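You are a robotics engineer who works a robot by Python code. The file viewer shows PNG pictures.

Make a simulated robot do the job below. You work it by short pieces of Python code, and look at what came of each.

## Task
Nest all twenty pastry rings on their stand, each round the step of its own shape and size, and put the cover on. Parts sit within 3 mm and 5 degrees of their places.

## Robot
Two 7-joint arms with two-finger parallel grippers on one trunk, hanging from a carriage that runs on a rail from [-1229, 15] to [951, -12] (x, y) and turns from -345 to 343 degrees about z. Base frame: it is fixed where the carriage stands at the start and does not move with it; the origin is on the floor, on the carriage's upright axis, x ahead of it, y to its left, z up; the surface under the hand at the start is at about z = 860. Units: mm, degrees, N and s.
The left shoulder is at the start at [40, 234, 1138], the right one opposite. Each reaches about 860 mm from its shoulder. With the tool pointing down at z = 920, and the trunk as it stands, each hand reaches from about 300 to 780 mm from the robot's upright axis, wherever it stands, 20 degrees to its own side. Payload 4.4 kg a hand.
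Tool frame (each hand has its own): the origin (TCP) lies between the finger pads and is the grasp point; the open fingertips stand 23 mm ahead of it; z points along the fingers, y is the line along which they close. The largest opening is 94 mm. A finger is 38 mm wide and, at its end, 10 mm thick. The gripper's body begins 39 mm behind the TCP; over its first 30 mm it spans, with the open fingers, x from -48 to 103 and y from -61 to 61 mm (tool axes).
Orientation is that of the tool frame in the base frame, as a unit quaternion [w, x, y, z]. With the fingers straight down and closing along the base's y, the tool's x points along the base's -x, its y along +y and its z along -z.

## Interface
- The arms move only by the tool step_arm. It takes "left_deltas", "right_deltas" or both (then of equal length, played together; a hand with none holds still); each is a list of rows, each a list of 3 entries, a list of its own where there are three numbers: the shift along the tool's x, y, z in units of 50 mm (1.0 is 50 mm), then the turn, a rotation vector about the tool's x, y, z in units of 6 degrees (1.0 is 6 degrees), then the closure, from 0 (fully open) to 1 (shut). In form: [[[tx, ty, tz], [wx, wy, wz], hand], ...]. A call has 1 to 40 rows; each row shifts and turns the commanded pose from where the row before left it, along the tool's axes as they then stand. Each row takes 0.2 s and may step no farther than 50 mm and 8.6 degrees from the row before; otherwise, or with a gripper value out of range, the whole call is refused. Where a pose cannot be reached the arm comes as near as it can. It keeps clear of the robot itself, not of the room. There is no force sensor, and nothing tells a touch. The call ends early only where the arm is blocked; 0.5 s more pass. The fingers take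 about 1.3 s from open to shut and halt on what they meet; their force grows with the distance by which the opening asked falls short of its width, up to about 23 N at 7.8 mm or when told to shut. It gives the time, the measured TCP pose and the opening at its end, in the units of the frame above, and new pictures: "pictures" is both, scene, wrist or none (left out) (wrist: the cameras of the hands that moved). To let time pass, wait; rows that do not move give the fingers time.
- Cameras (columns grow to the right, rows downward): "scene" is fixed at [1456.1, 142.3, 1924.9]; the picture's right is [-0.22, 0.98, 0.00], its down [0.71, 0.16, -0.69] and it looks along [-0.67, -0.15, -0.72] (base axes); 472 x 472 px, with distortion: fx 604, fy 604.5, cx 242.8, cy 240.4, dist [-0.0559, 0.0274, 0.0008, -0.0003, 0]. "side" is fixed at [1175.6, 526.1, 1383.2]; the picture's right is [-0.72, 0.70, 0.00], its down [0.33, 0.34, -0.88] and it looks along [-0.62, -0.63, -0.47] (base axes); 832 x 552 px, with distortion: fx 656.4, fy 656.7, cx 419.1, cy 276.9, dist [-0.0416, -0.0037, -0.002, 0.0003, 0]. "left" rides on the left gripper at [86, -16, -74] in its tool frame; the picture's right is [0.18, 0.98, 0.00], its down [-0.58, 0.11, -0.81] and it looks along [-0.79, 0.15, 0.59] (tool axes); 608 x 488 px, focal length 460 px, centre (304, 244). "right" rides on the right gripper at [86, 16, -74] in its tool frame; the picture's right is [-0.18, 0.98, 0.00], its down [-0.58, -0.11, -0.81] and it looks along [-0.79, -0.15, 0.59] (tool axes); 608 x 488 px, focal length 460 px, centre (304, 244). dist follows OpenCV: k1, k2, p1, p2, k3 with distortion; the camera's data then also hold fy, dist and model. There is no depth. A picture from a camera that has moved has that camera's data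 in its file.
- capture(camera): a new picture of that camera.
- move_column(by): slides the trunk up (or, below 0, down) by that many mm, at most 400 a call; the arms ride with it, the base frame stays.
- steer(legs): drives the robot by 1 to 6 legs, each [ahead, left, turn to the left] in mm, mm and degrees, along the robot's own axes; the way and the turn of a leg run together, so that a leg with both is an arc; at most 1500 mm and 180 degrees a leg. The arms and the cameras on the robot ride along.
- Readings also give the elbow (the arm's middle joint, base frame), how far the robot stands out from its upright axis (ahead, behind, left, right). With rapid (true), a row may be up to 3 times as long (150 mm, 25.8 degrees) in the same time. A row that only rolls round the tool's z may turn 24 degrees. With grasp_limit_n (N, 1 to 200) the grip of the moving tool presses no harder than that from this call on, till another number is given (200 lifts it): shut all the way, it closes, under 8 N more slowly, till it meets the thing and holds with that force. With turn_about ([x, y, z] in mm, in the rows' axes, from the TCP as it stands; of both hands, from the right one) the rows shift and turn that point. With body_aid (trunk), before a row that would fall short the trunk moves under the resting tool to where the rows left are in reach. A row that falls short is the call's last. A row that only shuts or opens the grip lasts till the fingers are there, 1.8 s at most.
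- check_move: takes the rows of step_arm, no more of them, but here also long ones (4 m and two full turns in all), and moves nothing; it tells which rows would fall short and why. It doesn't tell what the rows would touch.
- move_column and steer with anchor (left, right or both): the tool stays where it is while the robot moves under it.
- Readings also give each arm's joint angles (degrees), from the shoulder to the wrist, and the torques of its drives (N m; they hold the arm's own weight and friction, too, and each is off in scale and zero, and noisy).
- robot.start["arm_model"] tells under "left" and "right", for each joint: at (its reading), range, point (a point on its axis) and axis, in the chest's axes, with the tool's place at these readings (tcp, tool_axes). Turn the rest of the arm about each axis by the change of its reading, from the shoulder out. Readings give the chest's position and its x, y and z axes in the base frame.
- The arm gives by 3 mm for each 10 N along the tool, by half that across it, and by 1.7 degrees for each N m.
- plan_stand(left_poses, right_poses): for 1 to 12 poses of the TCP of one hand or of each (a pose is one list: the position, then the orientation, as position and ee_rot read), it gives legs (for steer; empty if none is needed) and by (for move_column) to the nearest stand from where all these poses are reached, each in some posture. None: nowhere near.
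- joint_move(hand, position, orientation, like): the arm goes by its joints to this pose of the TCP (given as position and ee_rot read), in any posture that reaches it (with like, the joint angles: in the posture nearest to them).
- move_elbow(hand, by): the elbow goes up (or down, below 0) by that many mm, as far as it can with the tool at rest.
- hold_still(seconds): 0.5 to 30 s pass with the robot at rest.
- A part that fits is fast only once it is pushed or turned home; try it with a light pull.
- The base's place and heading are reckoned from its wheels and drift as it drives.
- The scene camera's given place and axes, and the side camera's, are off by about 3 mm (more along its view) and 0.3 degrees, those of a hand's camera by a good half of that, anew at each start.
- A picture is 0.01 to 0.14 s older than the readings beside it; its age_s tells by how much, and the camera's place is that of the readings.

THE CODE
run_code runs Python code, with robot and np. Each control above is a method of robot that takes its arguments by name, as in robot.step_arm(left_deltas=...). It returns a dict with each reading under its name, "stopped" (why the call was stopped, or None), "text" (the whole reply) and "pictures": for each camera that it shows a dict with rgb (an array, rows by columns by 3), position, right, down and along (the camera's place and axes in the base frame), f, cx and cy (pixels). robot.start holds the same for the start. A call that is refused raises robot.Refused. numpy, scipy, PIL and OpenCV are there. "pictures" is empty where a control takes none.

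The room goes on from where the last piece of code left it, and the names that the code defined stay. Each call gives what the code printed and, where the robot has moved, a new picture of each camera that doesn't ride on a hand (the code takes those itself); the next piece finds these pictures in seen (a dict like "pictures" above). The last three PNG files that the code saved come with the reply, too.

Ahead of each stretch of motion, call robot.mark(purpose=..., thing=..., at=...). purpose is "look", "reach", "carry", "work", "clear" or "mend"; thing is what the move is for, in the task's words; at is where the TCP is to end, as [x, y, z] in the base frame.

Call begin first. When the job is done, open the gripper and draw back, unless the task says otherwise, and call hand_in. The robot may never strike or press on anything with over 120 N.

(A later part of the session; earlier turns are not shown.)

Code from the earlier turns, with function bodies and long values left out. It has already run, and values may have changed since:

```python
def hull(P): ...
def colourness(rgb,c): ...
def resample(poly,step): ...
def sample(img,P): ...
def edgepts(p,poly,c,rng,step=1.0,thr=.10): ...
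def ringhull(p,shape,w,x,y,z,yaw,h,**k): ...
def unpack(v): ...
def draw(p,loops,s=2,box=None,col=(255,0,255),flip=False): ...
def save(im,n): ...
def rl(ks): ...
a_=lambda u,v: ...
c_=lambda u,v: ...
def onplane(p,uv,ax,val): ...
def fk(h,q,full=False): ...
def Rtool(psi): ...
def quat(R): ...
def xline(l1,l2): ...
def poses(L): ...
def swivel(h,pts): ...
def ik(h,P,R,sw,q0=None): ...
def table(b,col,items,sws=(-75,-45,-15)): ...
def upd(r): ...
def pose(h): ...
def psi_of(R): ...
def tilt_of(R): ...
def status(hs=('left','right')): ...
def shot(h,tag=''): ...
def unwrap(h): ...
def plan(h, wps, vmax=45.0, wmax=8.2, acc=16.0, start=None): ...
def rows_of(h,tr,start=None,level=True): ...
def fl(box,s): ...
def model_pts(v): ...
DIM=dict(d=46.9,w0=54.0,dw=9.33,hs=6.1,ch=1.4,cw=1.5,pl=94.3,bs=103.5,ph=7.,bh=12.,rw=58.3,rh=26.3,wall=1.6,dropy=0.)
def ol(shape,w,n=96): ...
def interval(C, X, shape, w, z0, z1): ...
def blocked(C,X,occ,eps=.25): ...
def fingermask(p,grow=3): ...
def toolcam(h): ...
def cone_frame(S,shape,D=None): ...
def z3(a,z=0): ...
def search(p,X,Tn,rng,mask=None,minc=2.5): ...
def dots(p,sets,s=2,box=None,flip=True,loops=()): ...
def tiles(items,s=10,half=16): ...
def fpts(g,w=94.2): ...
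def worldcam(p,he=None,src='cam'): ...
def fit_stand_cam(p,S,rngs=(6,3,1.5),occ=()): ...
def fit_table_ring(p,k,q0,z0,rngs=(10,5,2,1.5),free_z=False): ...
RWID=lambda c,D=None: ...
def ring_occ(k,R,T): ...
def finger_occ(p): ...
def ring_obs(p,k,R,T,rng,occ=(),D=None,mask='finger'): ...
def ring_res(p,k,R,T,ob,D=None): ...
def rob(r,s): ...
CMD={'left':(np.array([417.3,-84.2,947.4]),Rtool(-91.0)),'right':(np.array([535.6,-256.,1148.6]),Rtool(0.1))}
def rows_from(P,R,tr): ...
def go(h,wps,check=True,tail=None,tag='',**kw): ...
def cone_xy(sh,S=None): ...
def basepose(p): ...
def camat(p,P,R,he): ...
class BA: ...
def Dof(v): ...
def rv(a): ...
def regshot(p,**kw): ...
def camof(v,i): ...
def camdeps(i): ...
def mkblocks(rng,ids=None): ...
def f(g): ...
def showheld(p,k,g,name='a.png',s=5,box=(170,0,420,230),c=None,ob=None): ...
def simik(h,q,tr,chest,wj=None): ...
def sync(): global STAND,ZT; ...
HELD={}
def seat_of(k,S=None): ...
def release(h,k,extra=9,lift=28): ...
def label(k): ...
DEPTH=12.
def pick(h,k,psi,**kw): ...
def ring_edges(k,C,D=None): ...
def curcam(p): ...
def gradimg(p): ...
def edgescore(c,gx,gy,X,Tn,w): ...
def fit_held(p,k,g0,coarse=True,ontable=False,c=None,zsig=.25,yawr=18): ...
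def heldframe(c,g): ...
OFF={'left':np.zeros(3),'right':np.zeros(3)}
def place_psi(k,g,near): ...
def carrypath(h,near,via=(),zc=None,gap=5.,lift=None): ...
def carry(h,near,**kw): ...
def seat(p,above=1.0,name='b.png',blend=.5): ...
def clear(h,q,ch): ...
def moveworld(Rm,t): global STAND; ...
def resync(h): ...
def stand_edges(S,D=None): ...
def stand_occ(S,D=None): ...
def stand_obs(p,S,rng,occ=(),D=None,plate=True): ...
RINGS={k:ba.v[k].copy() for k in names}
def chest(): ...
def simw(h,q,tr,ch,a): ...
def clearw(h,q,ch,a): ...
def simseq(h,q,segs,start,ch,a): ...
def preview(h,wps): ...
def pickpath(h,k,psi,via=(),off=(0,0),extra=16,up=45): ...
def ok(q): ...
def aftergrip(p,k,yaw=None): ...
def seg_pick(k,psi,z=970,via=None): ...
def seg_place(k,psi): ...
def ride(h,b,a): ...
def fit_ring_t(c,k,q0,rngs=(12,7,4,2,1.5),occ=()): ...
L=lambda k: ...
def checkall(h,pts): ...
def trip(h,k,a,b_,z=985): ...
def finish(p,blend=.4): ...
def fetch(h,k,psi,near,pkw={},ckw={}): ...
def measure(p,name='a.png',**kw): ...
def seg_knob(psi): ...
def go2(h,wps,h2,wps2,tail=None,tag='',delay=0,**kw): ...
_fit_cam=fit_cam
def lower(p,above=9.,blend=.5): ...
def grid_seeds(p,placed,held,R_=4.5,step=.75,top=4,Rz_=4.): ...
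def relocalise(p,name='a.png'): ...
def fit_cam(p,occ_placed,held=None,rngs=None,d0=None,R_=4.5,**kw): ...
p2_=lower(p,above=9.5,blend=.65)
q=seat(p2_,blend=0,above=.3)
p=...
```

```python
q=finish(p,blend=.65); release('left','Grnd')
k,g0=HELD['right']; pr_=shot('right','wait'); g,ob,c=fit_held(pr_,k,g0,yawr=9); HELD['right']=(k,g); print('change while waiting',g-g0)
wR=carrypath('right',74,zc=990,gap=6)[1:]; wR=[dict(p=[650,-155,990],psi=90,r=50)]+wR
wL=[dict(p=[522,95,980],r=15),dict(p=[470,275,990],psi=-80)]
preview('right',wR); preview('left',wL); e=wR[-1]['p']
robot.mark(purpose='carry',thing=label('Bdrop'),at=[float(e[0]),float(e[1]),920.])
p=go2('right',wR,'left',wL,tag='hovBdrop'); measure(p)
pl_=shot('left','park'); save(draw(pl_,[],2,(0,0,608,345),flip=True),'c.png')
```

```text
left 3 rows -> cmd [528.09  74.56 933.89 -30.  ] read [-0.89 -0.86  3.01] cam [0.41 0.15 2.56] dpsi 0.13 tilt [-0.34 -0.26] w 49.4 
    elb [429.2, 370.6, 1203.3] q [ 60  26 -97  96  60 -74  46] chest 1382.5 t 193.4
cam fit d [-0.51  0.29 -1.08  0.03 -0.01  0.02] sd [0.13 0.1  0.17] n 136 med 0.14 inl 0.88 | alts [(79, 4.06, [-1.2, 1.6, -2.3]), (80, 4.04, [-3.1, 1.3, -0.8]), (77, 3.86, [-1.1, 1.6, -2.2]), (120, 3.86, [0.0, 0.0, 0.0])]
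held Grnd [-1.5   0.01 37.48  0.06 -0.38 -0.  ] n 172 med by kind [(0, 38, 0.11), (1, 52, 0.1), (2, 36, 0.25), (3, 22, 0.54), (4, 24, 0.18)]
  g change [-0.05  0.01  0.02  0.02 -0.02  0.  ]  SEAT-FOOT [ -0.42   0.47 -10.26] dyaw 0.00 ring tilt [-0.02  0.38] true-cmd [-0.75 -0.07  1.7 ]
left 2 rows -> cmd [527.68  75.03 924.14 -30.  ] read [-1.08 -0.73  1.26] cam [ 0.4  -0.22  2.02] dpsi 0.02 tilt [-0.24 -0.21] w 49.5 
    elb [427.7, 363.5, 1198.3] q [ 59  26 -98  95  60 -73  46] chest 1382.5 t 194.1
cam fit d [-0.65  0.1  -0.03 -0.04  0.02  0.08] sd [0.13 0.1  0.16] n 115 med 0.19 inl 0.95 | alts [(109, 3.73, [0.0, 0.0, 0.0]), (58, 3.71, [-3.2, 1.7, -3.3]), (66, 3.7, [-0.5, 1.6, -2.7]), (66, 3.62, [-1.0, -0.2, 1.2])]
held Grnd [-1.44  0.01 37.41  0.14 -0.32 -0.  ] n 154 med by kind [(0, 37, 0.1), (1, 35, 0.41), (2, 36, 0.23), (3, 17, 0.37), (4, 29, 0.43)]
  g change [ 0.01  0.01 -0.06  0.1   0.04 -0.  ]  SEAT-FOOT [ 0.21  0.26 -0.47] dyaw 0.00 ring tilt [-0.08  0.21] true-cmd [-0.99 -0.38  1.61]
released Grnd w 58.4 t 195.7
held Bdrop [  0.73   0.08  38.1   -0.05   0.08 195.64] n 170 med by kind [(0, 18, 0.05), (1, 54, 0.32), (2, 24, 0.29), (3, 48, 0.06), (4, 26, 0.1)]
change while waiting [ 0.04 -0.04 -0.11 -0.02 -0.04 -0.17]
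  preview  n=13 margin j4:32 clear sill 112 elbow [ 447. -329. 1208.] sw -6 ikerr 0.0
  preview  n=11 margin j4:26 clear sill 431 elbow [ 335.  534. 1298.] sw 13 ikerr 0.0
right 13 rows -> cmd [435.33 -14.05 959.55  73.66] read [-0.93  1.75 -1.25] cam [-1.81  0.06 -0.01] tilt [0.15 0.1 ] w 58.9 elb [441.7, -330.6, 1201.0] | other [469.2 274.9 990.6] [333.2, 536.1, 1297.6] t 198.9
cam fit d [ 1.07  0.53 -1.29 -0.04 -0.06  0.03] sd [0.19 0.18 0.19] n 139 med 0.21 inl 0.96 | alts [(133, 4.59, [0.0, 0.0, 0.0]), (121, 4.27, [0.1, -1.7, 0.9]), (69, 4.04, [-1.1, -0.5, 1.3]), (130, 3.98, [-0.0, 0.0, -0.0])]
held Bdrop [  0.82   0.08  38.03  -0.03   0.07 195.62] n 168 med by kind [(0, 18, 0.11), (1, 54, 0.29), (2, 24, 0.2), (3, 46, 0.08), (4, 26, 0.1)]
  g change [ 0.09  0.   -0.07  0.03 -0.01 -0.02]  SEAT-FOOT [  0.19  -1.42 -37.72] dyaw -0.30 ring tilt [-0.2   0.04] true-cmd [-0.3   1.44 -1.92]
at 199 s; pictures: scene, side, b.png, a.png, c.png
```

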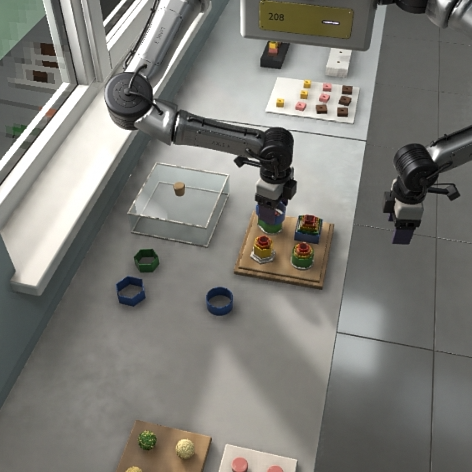

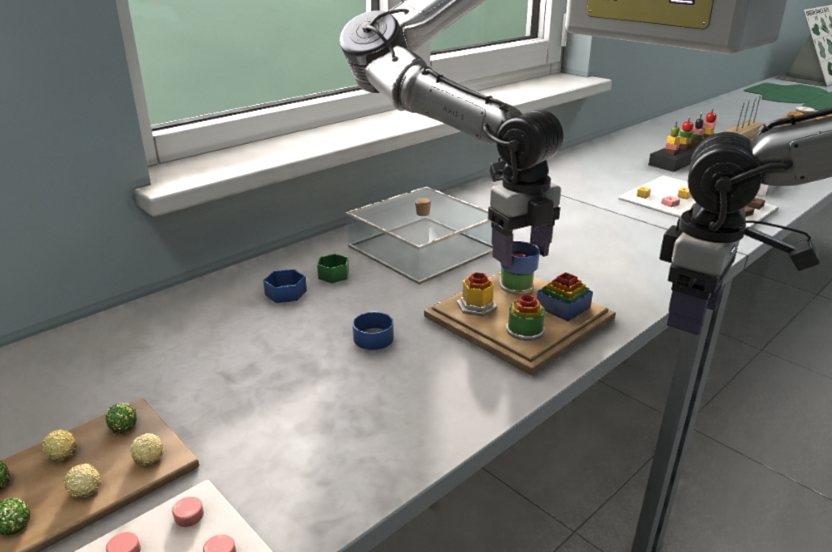

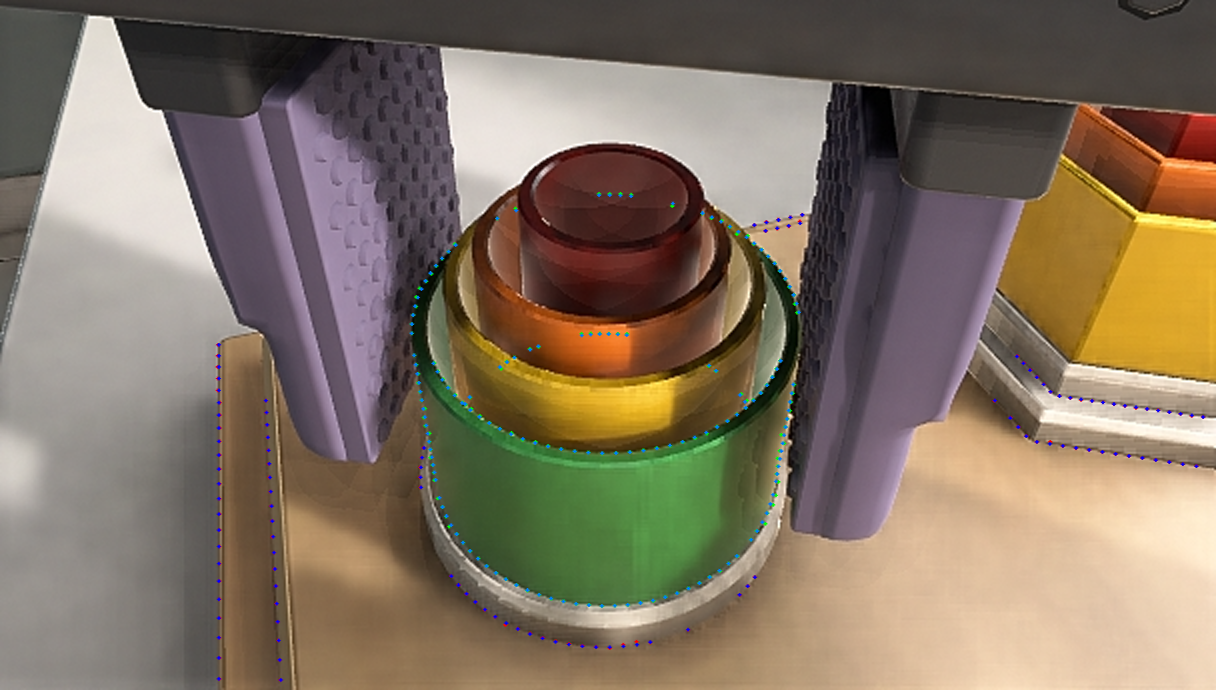

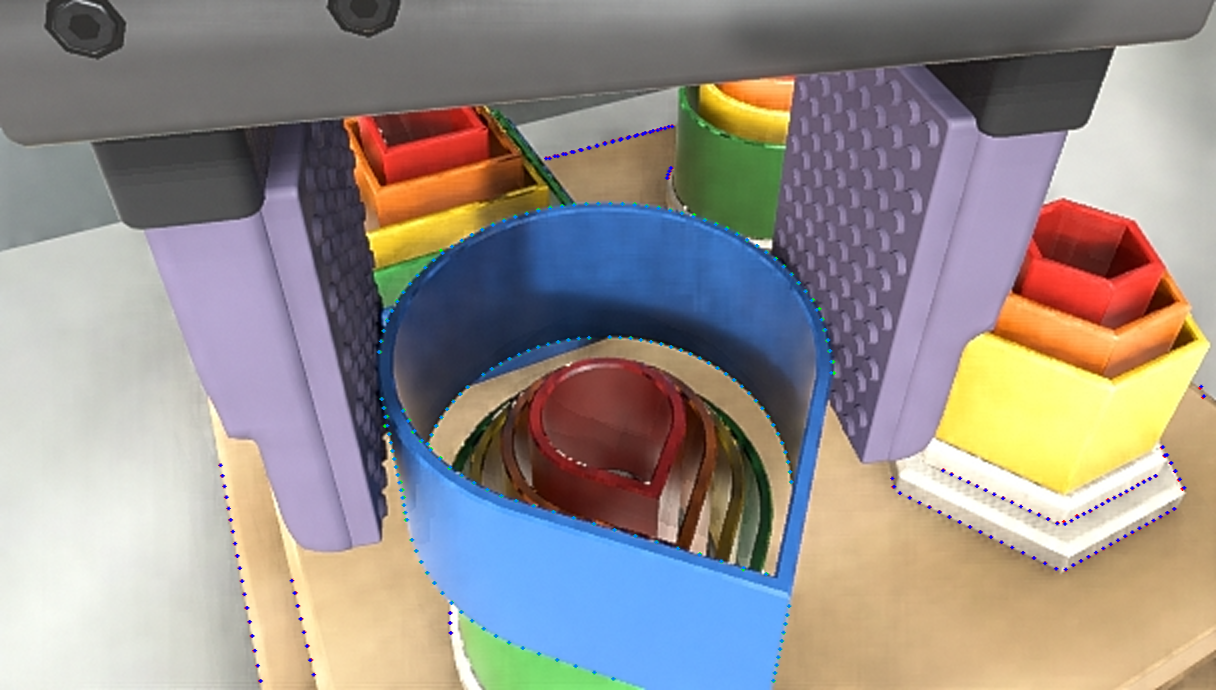

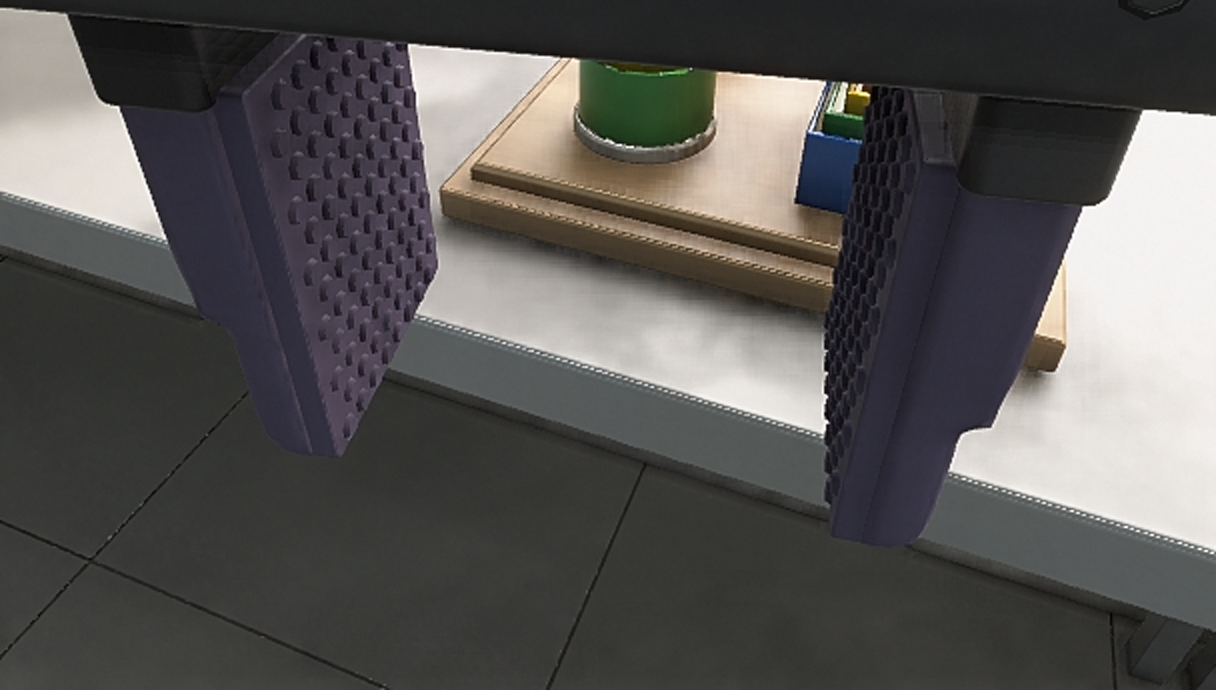

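```python
q=finish(p,blend=.5); release('right','Bdrop')
print(RINGS['Ghex']); trip('right','Ghex',44.8,59.3,990)
p=fetch('right','Ghex',44.8,59,dict(via=[dict(p=[460,-50,980],psi=69,r=20),dict(p=[580,-240,972],psi=48,r=30)],up=48,extra=16),dict(lift=970,via=[dict(p=[560,-140,992],psi=52,r=50)],zc=992,gap=6))
```

```text
right 3 rows -> cmd [435.52 -15.47 930.83  73.36] read [ 0.28 -0.13  0.17] cam [-0.52 -0.26  1.45] dpsi 0.07 tilt [0.11 0.  ] w 58.9 
    elb [438.1, -328.8, 1185.8] q [  59   19 -105  105   54  -76   22] chest 1382.4 t 199.9
cam fit d [ 0.97  0.81 -1.43 -0.01 -0.04  0.03] sd [0.12 0.16 0.15] n 125 med 0.21 inl 0.92 | alts [(115, 4.36, [0.0, 0.0, 0.0]), (96, 4.05, [0.1, -2.2, 0.9]), (82, 3.82, [-1.2, -0.5, 1.3]), (66, 3.8, [0.2, -4.8, 2.0])]
held Bdrop [  0.76   0.12  38.02   0.04   0.06 195.73] n 152 med by kind [(0, 18, 0.13), (1, 54, 0.18), (2, 24, 0.24), (3, 30, 0.73), (4, 26, 0.14)]
  g change [-0.02  0.04 -0.05  0.08 -0.01  0.1 ]  SEAT-FOOT [ -1.11   0.88 -10.3 ] dyaw 0.08 ring tilt [-0.15  0.14] true-cmd [ 0.85  0.62 -0.62]
right 2 rows -> cmd [434.41 -14.59 921.03  73.45] read [ 0.99  0.69 -0.43] cam [-0.04  0.65  1.43] dpsi -0.08 tilt [0.18 0.03] w 58.9 
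    elb [434.3, -325.0, 1183.3] q [  58   18 -105  104   53  -75   21] chest 1382.4 t 200.7
cam fit d [ 0.79  0.81 -1.64 -0.03  0.01  0.01] sd [0.13 0.19 0.16] n 93 med 0.19 inl 0.94 | alts [(87, 4.41, [0.0, 0.0, 0.0]), (80, 4.12, [0.0, -2.3, 0.9]), (67, 3.83, [0.2, -4.9, 1.9]), (81, 3.77, [-0.1, 3.5, -1.4])]
held Bdrop [  0.76   0.13  38.02  -0.02   0.   195.75] n 133 med by kind [(0, 18, 0.1), (1, 44, 0.48), (2, 24, 0.24), (3, 22, 0.54), (4, 25, 0.2)]
  g change [-0.02  0.05 -0.04  0.03 -0.07  0.02]  SEAT-FOOT [-0.36 -0.89 -0.03] dyaw 0.12 ring tilt [-0.13  0.07] true-cmd [ 1.26  1.48 -1.14]
released Bdrop w 66.8 t 202.5
[ 594.97 -281.92   14.77]
every row is in reach
  preview  n=14 margin j4:33 clear glass 40 elbow [ 385. -465. 1232.] sw 9 ikerr 0.0
right 15 rows -> cmd [ 594.97 -281.92  899.63   44.8 ] read [ 0.43 -0.78 -3.13] cam [-0.24 -0.4  -4.08] dpsi -0.27 tilt [0.24 0.05] w 49.1 
    elb [384.9, -465.8, 1231.7] q [ 60  42 -98  82  70 -60   2] chest 1382.6 t 206.9
held Ghex [-1.59  0.1  36.31  0.02  0.3  29.86] n 141 med by kind [(0, 32, 0.1), (1, 32, 0.11), (2, 32, 0.37), (3, 33, 0.32), (4, 12, 0.75)]
   foot z by readings 859.72
  preview  n=13 margin j6:37 clear glass 38 elbow [ 456. -326. 1223.] sw -4 ikerr 0.0
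right 13 rows -> cmd [524.87 -20.65 964.91  59.44] read [ 0.13  2.15 -0.51] cam [-1.19  1.26  1.23] dpsi -0.32 tilt [-0.3   0.47] w 49.1 
    elb [458.3, -326.9, 1218.0] q [  65   18 -100   95   64  -75   23] chest 1382.0 t 210.0
cam fit d [-0.39 -0.68 -0.21 -0.03 -0.03  0.03] sd [0.21 0.17 0.28] n 116 med 0.29 inl 0.82 | alts [(89, 4.09, [0.9, 1.5, -0.9]), (89, 4.05, [0.9, 1.5, -0.9]), (95, 4.0, [0.0, 0.0, 0.0]), (89, 3.87, [0.9, 1.5, -0.9])]
held Ghex [-1.59  0.07 36.35 -0.    0.3  29.89] n 144 med by kind [(0, 32, 0.09), (1, 32, 0.11), (2, 30, 0.6), (3, 38, 0.12), (4, 12, 0.09)]
  g change [ 0.   -0.03  0.04 -0.02  0.01  0.03]  SEAT-FOOT [  2.29   0.19 -40.87] dyaw 0.17 ring tilt [ 0.34 -0.18] true-cmd [-0.93  1.03  0.14]
at 210 s; pictures: scene, side, b.png, c.png, a.png
```

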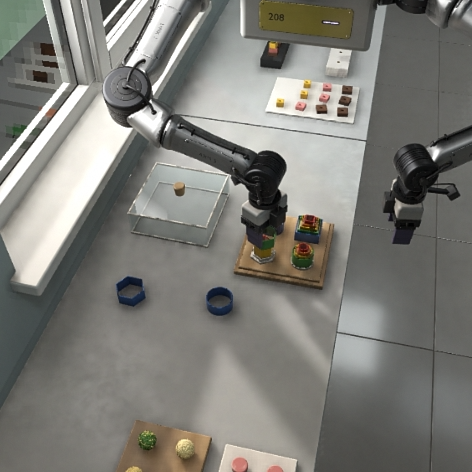

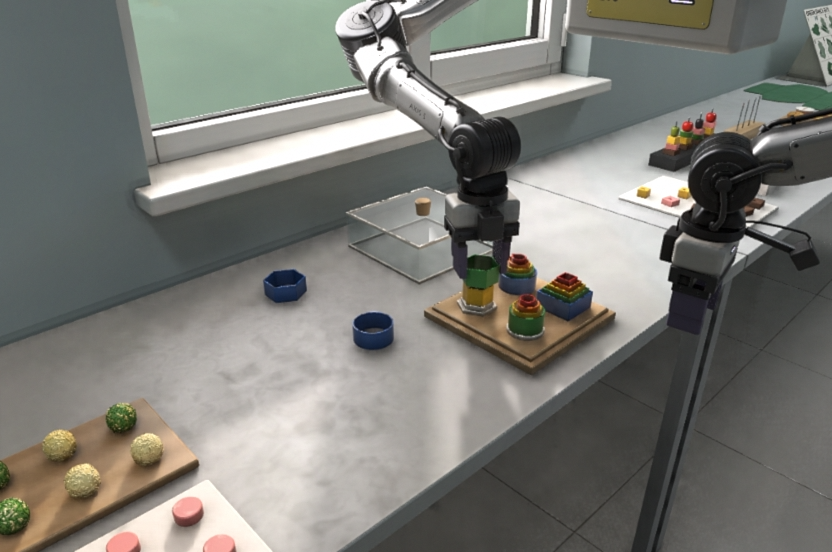

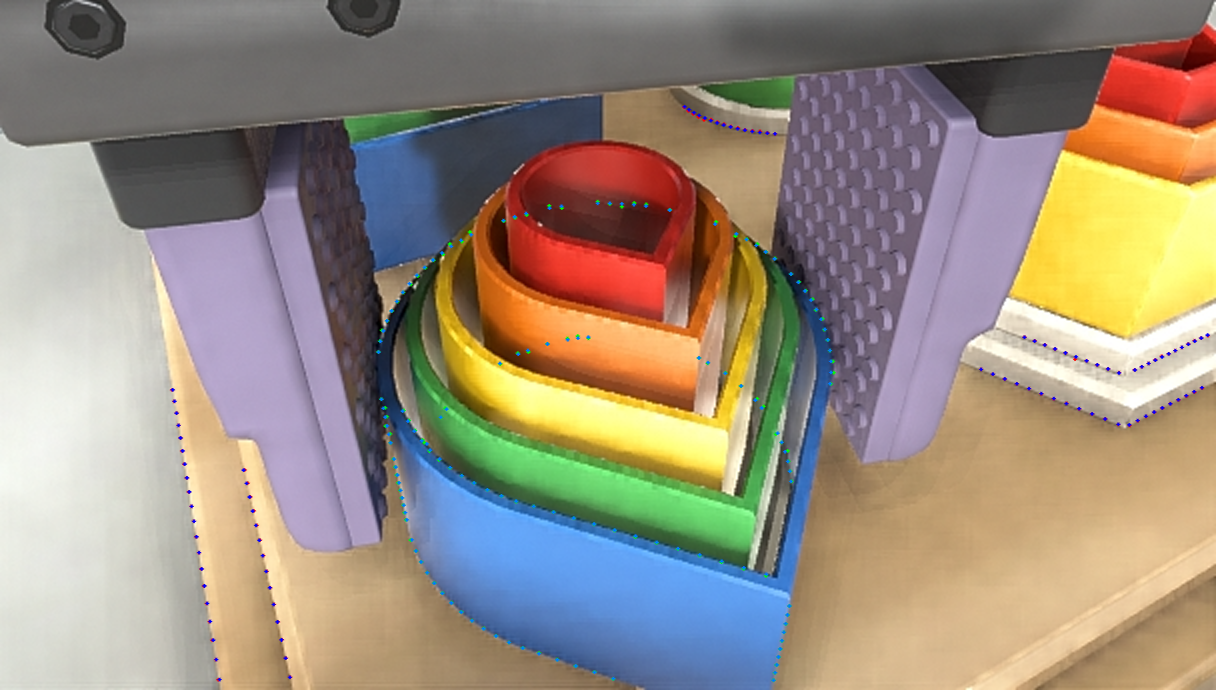

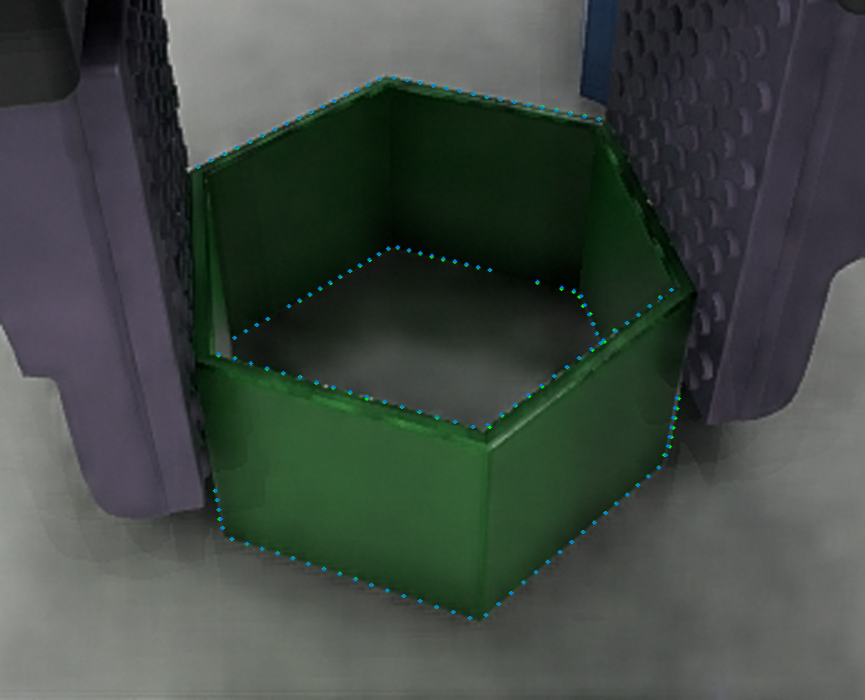

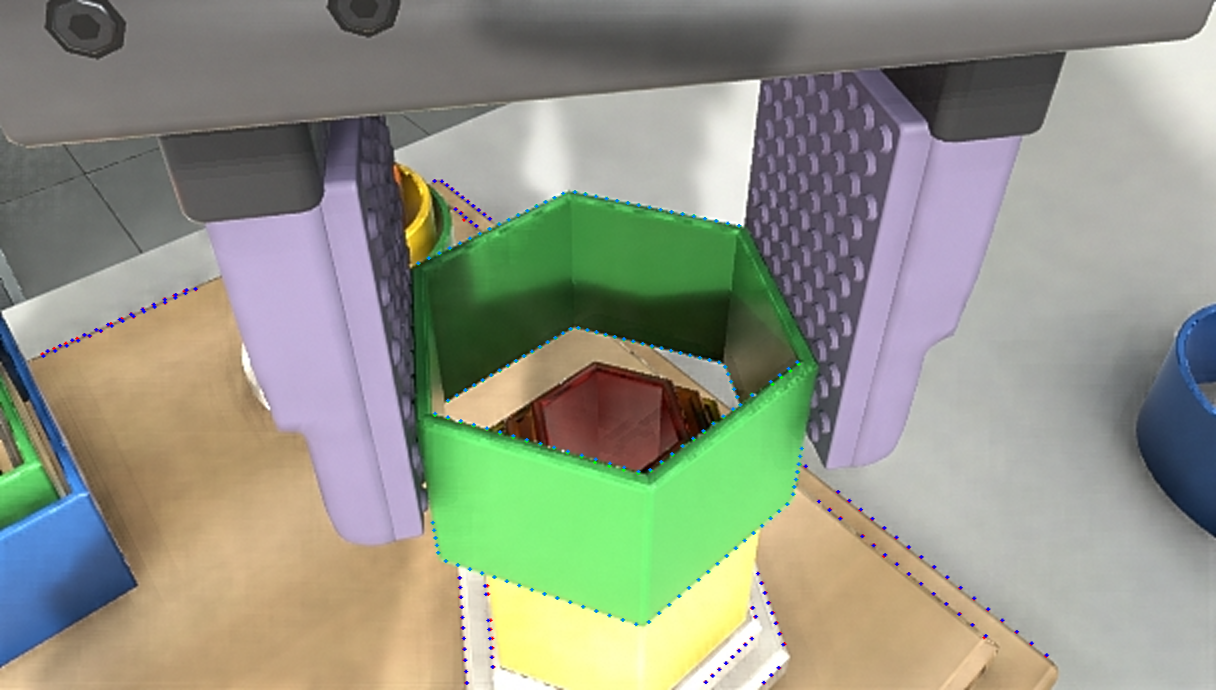

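```python
p2_=lower(p,above=9.5,blend=.5)
```

```text
right 4 rows -> cmd [526.44 -20.61 933.54  59.61] read [ 1.06 -0.49 -0.64] cam [-0.35 -0.1   0.6 ] dpsi 0.09 tilt [-0.17  0.01] w 49.1 
    elb [448.1, -317.9, 1202.9] q [  62   17 -101   91   62  -73   21] chest 1382.0 t 211.2
cam fit d [ 0.84  1.53 -0.8  -0.07 -0.04 -0.  ] sd [0.12 0.12 0.25] n 118 med 0.16 inl 0.80 | alts [(94, 4.24, [0.0, 0.0, 0.0]), (69, 4.05, [-2.3, -2.4, 2.4]), (94, 3.97, [0.0, 0.0, -0.0]), (81, 3.88, [0.9, -1.6, 0.1])]
held Ghex [-1.59  0.08 36.35  0.01  0.22 29.9 ] n 126 med by kind [(0, 32, 0.05), (1, 32, 0.1), (2, 32, 0.44), (3, 18, 1.01), (4, 12, 0.2)]
  g change [-0.   -0.    0.02  0.   -0.08  0.03]  SEAT-FOOT [-1.47  0.25 -8.53] dyaw -0.34 ring tilt [0.21 0.32] true-cmd [ 1.2   1.24 -0.82]
at 211 s; pictures: scene, side, a.png
```

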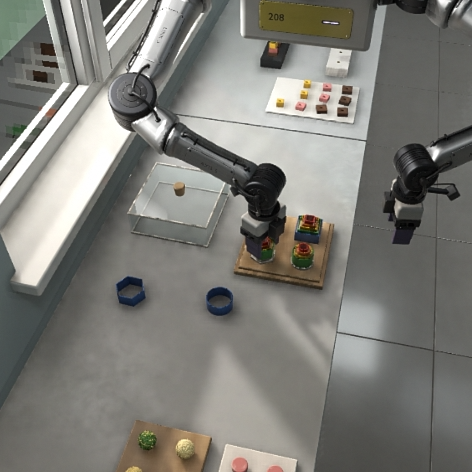

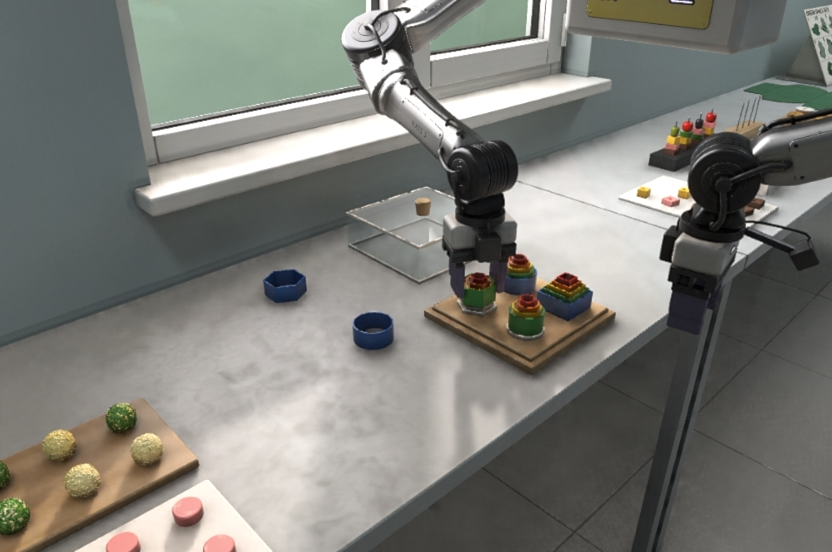

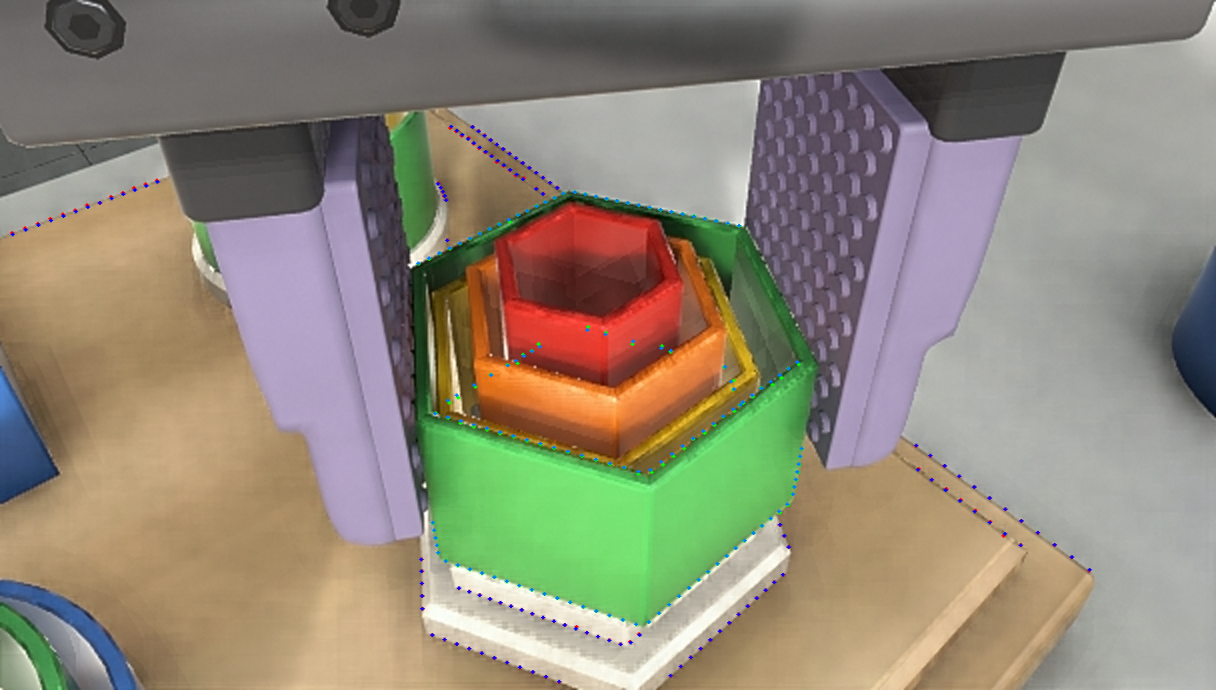

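```python
q=seat(p2_,blend=0,above=.3); ok(q)
```

```text
right 2 rows -> cmd [524.96 -20.36 925.31  59.27] read [ 1.44  1.26 -0.81] cam [-0.    1.6   0.75] dpsi -0.02 tilt [-0.06 -0.07] w 49.1 
    elb [448.0, -314.5, 1201.3] q [  61   17 -101   90   61  -72   21] chest 1382.0 t 212.0
cam fit d [ 0.89  0.6  -0.81 -0.09 -0.06  0.  ] sd [0.12 0.1  0.24] n 97 med 0.15 inl 0.87 | alts [(84, 4.34, [0.0, 0.0, -0.0]), (84, 4.07, [0.0, 0.0, 0.0]), (53, 4.02, [-2.0, -1.9, 0.9]), (62, 3.87, [1.2, -1.3, -0.8])]
held Ghex [-1.66  0.09 36.32 -0.    0.19 29.93] n 108 med by kind [(0, 32, 0.1), (1, 12, 0.36), (2, 32, 0.46), (3, 20, 0.59), (4, 12, 0.41)]
  g change [-0.07  0.   -0.01 -0.01 -0.11  0.06]  SEAT-FOOT [-0.5  -0.81 -0.28] dyaw 0.08 ring tilt [0.07 0.29] true-cmd [ 1.61  2.03 -0.84]
at 212 s; pictures: scene, side, b.png
```

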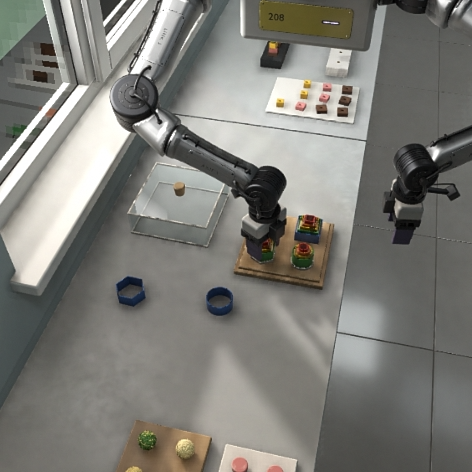

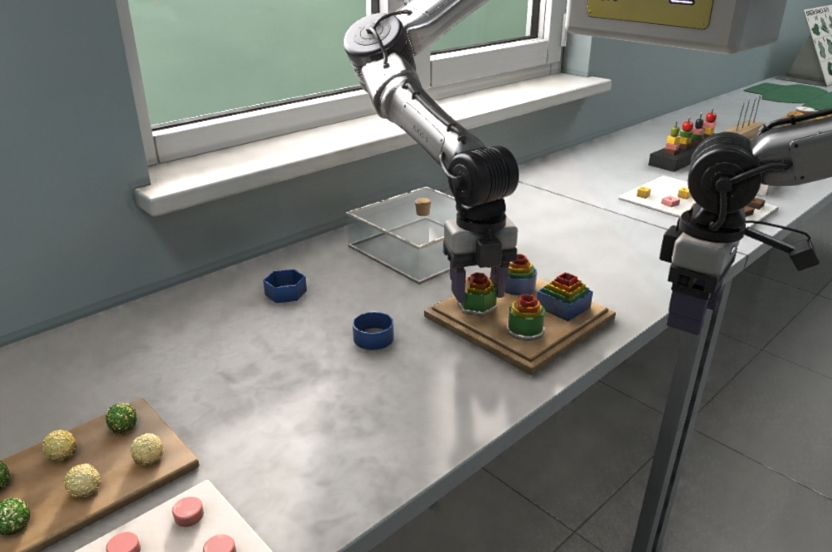

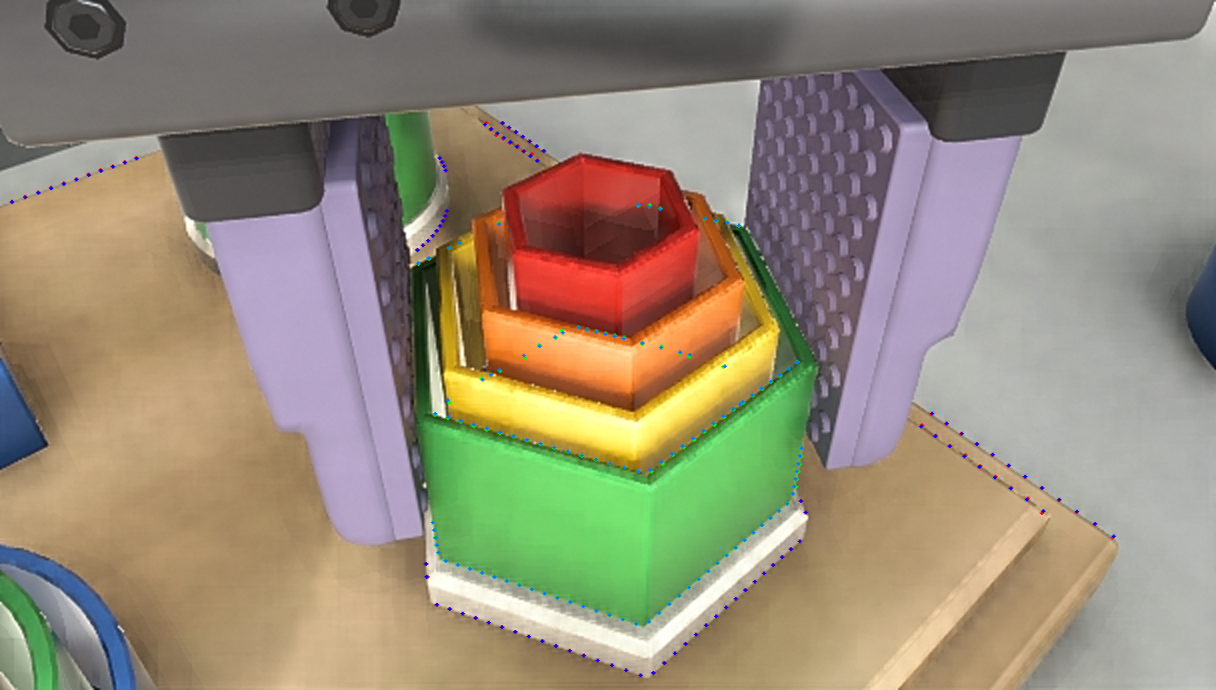

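```python
pa=release('right','Ghex')
save(pa['rgb'],'a.png') if 'rgb' in pa else print(pa.keys())
```

```text
released Ghex w 58.3 t 213.6
at 214 s; pictures: scene, side, a.png
```

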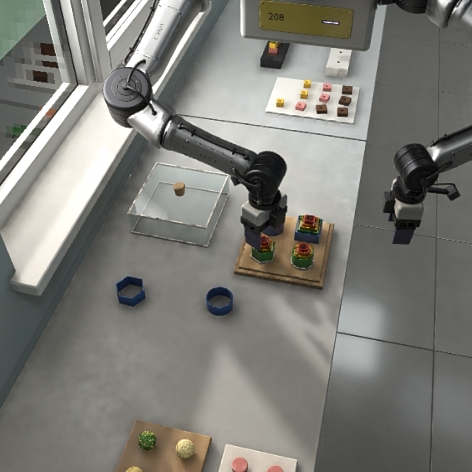

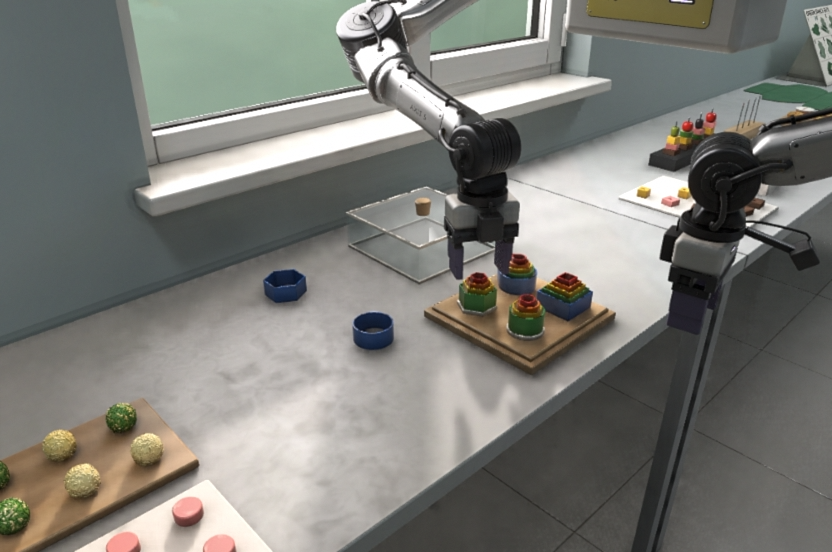

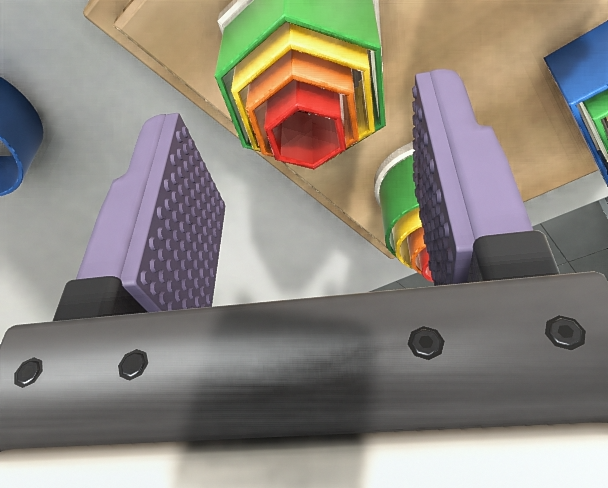

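```python
print(DEPTH,DIM,OFF)
def outl(k):
    R,s=seat_of(k); X=ring_edges(k,np.array([0,0,500.]))[0]; return X@R.T+s
def fingerclear(k,psi,w,others):
    s=seat_of(k)[1]; R=Rtool(psi); out={}
    for o in others:
        X=(outl(o)-s)@R
        dx=np.maximum(np.abs(X[:,0])-19,0); dy=np.maximum(np.abs(np.abs(X[:,1])-(w/2+7))-7,0)
        out[o]=np.hypot(dx,dy).min().round(1)
    return out
for psi in (59,-1,119): print(psi,fingerclear('Bhex',psi,67.5,['Bdrop','Bsq','Grnd']))
for psi in (30,45,60,75,90,135): print(psi,fingerclear('Brnd',psi,67.5,['Bdrop','Bsq','Bhex']))
trip('right','Bhex',26.8,59)
```

```text
12.0 {'d': 45.91999513326359, 'w0': 53.29087357331822, 'dw': 9.151986250045656, 'hs': 6.018273221059451, 'ch': 1.4297152812058576, 'cw': 1.487210131768856, 'pl': 93.84173843746976, 'bs': 102.42796498906993, 'ph': 7.044886020394742, 'bh': 14.672327647327302, 'rw': 58.531163485250424, 'rh': 27.58176104367234, 'wall': 1.791383876787709, 'dropy': 1.898879583184645, 'rt': 0.5106525063395978, 'rb': 0.3, 'pb': 2.4280189503162046, 'bb': 0.6243707689645759} {'left': array([-1.38,  0.28,  1.07]), 'right': array([ 1.44,  1.75, -0.99])}
59 {'Bdrop': np.float64(12.2), 'Bsq': np.float64(38.8), 'Grnd': np.float64(35.6)}
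-1 {'Bdrop': np.float64(50.4), 'Bsq': np.float64(46.7), 'Grnd': np.float64(19.4)}
119 {'Bdrop': np.float64(12.7), 'Bsq': np.float64(67.6), 'Grnd': np.float64(36.1)}
30 {'Bdrop': np.float64(76.7), 'Bsq': np.float64(22.0), 'Bhex': np.float64(11.8)}
45 {'Bdrop': np.float64(84.5), 'Bsq': np.float64(15.1), 'Bhex': np.float64(16.1)}
60 {'Bdrop': np.float64(75.1), 'Bsq': np.float64(11.7), 'Bhex': np.float64(27.3)}
75 {'Bdrop': np.float64(63.6), 'Bsq': np.float64(11.6), 'Bhex': np.float64(37.5)}
90 {'Bdrop': np.float64(53.9), 'Bsq': np.float64(14.6), 'Bhex': np.float64(46.7)}
135 {'Bdrop': np.float64(51.5), 'Bsq': np.float64(15.6), 'Bhex': np.float64(15.6)}
every row is in reach
at 214 s; pictures: scene, side
```

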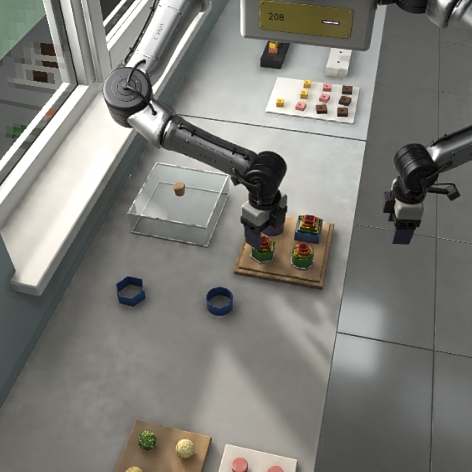

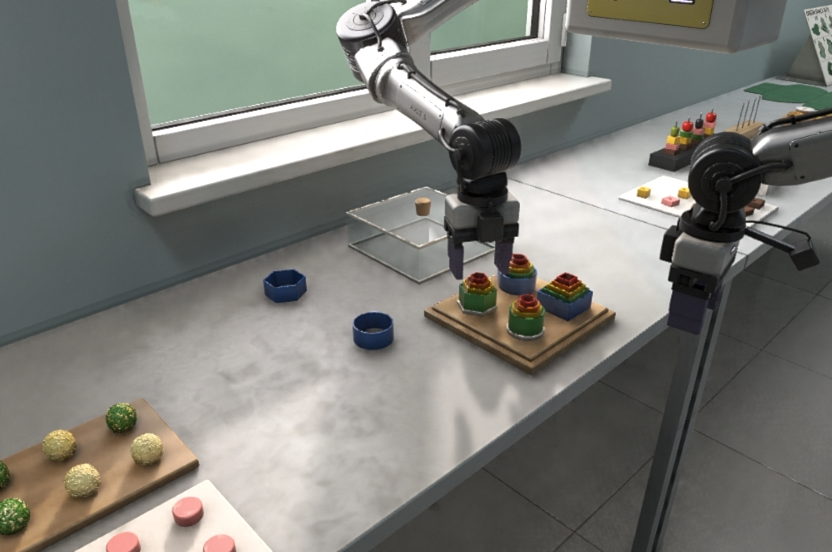

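```python
print(CMD['right'][0])
p=fetch('right','Bhex',26.8,59,dict(via=[dict(p=[548,-60,976],psi=54,r=20),dict(p=[672,-255,968],psi=30,r=30)],up=48,extra=16),dict(lift=970,via=[dict(p=[600,-140,992],psi=45,r=50)],zc=992,gap=6))
```

```text
[524.96 -20.36 962.5 ]
  preview  n=14 margin j6:40 clear sill 56 elbow [ 425. -396. 1218.] sw 4 ikerr 0.0
right 15 rows -> cmd [ 690.12 -285.81  899.48   26.8 ] read [ 2.18  1.41 -1.58] cam [ 1.24  0.92 -1.06] dpsi -0.05 tilt [0.13 0.3 ] w 58.1 
    elb [426.2, -395.1, 1213.3] q [ 60  30 -90  54  77 -63   1] chest 1383.5 t 218.1
held Bhex [ 1.52  0.02 37.24 -0.24  0.2  29.96] n 148 med by kind [(0, 28, 0.11), (1, 32, 0.25), (2, 32, 0.28), (3, 40, 0.09), (4, 16, 0.37)]
   foot z by readings 860.91
  preview  n=14 margin j6:36 clear sill 60 elbow [ 453. -323. 1215.] sw -6 ikerr 0.0
right 14 rows -> cmd [526.21 -18.2  959.68  59.35] read [ 0.59  0.8  -1.38] cam [-0.23 -0.61 -0.59] dpsi -0.03 tilt [0.03 0.23] w 58.1 
    elb [454.8, -322.9, 1218.8] q [  64   18 -100   94   63  -75   22] chest 1384.1 t 221.5
cam fit d [ 0.17 -0.88 -0.06 -0.05 -0.03  0.01] sd [0.27 0.24 0.32] n 76 med 0.26 inl 0.80 | alts [(61, 3.99, [0.0, 0.0, 0.0]), (59, 3.94, [0.7, 1.3, -0.8]), (61, 3.92, [-0.0, -0.0, 0.0]), (58, 3.91, [0.0, -0.0, 0.0])]
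held Bhex [ 1.85  0.01 36.98 -0.26  0.12 30.05] n 149 med by kind [(0, 28, 0.06), (1, 32, 0.25), (2, 32, 0.55), (3, 41, 0.09), (4, 16, 0.19)]
  g change [ 0.33 -0.01 -0.26 -0.02 -0.08  0.1 ]  SEAT-FOOT [  1.13   2.5  -39.67] dyaw -0.09 ring tilt [-0.2  -0.01] true-cmd [ 0.35 -0.78 -1.05]
at 221 s; pictures: scene, side, c.png, a.png
```

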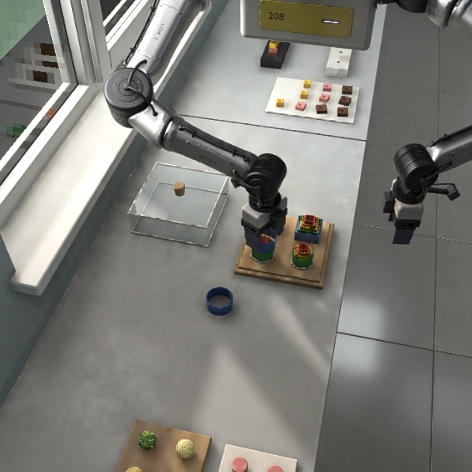

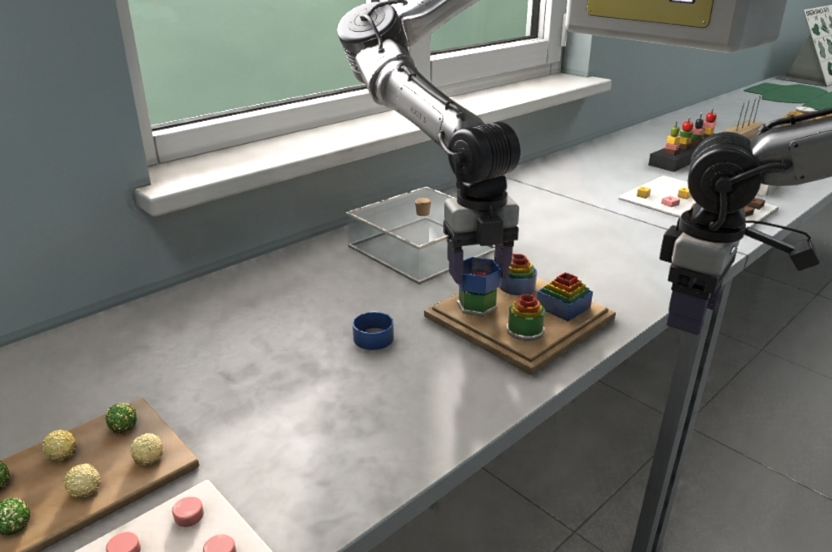

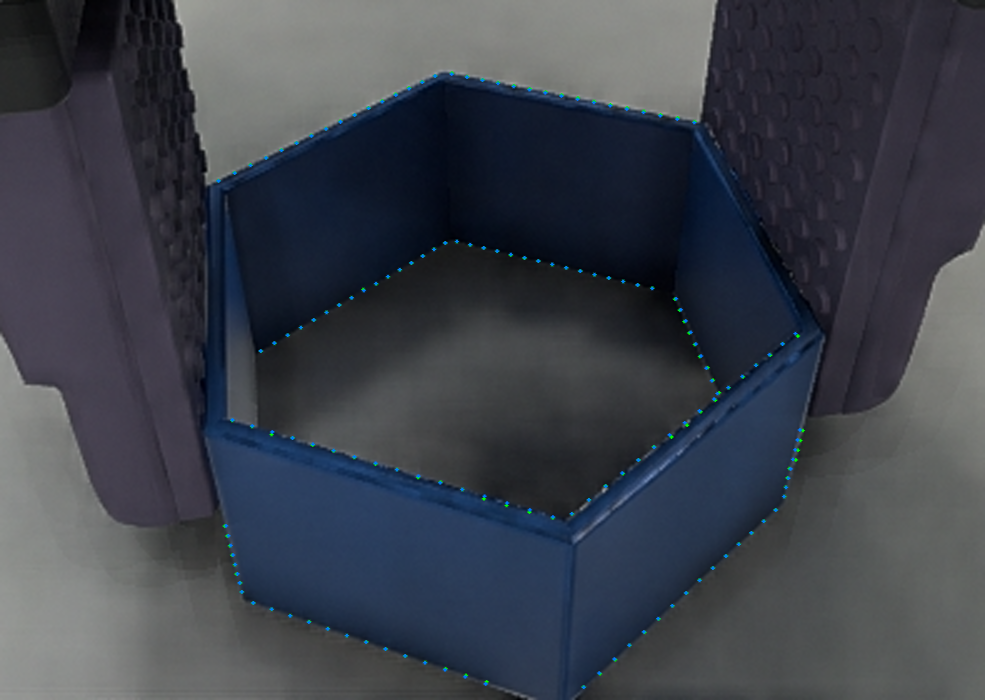

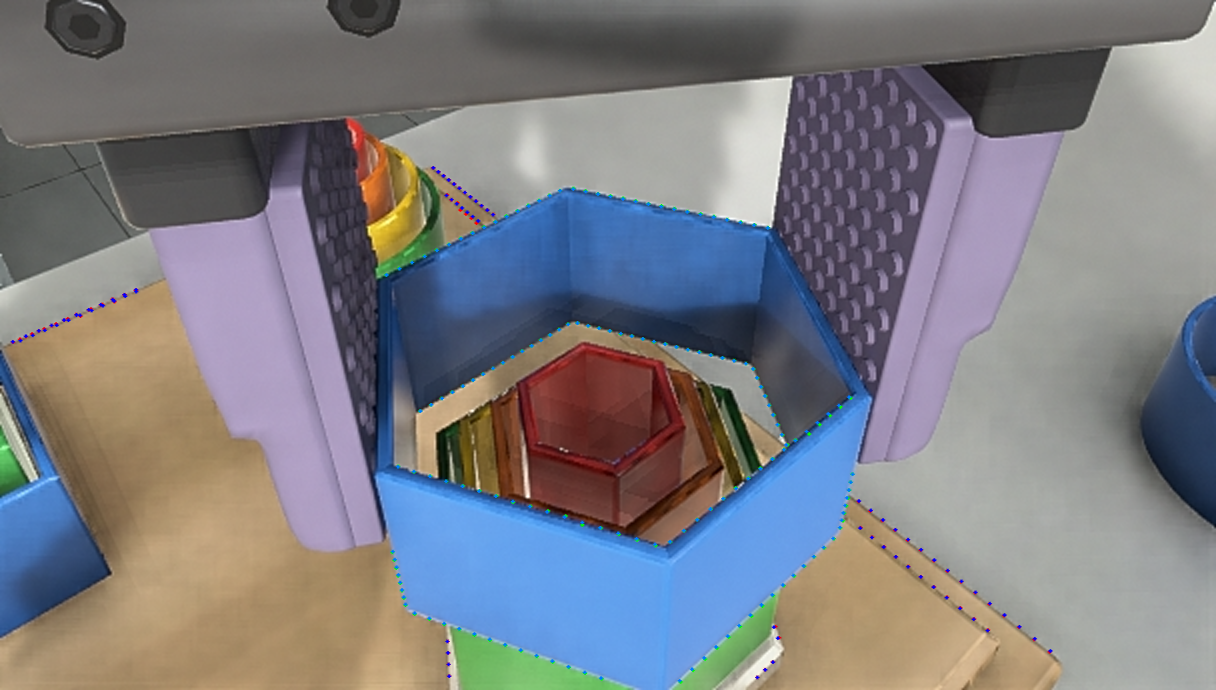

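```python
p2_=lower(p,above=9.5,blend=.4)
if np.hypot(*p2_['d'][:2])>2.2 or abs(p2_['g'][2]-HELD['right'][1][2])>.8: raise RuntimeError('look first')
q=seat(p2_,blend=0,above=.3); ok(q)
```

```text
right 4 rows -> cmd [527.   -16.51 929.51  59.26] read [ 1.3  -0.19 -0.71] cam [-1.33  0.14  0.2 ] dpsi 0.14 tilt [0.08 0.2 ] w 58.1 
    elb [448.1, -313.3, 1201.7] q [  61   17 -100   90   61  -72   21] chest 1384.1 t 222.7
cam fit d [ 0.82  0.91 -0.51 -0.06 -0.04  0.03] sd [0.17 0.13 0.33] n 77 med 0.13 inl 0.74 | alts [(57, 4.16, [0.0, 0.0, -0.0]), (51, 4.06, [-0.8, -1.7, 0.8]), (39, 4.01, [0.5, 0.7, -0.4]), (57, 4.0, [0.0, 0.0, 0.0])]
held Bhex [ 1.69 -0.04 37.02 -0.3   0.25 29.83] n 130 med by kind [(0, 28, 0.24), (1, 32, 0.11), (2, 32, 0.31), (3, 22, 0.95), (4, 16, 0.34)]
  g change [ 0.01 -0.05 -0.1  -0.05  0.09 -0.17]  SEAT-FOOT [-0.14 -0.84 -9.78] dyaw -0.15 ring tilt [-0.24  0.02] true-cmd [ 0.81  0.89 -0.76]
right 2 rows -> cmd [526.86 -17.35 920.03  59.11] read [-0.16  0.05  1.07] cam [-0.66  0.22  0.86] dpsi 0.18 tilt [0.02 0.23] w 58.1 
    elb [445.9, -311.5, 1195.3] q [  60   16 -101   89   61  -72   20] chest 1384.1 t 223.4
cam fit d [-0.09 -0.25 -1.   -0.02 -0.02  0.02] sd [0.45 0.67 0.5 ] n 40 med 0.21 inl 0.68 | alts [(27, 4.08, [0.0, 0.0, -0.0]), (27, 3.97, [0.0, 0.0, 0.0]), (25, 3.9, [-0.0, -0.0, -0.0]), (25, 3.87, [-0.0, -0.0, -0.0])]
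held Bhex [ 1.61 -0.01 37.09 -0.26  0.13 29.93] n 109 med by kind [(0, 28, 0.07), (1, 12, 0.53), (2, 29, 0.9), (3, 24, 0.89), (4, 16, 0.32)]
  g change [-0.08 -0.02 -0.03 -0.01 -0.03 -0.07]  SEAT-FOOT [ 1.32  0.93 -1.06] dyaw -0.01 ring tilt [-0.15 -0.02] true-cmd [-0.5  -0.11 -0.03]
Traceback (most recent call last):
  File "code79", line 3, in <module>
    q=seat(p2_,blend=0,above=.3); ok(q)
                                  ~~^^^
  File "code46", line 4, in ok
    if not good: raise RuntimeError('not seated as expected')
                 ^^^^^^^^^^^^^^^^^^^^^^^^^^^^^^^^^^^^^^^^^^^^
RuntimeError: not seated as expected
at 223 s; pictures: scene, side, a.png, b.png
```

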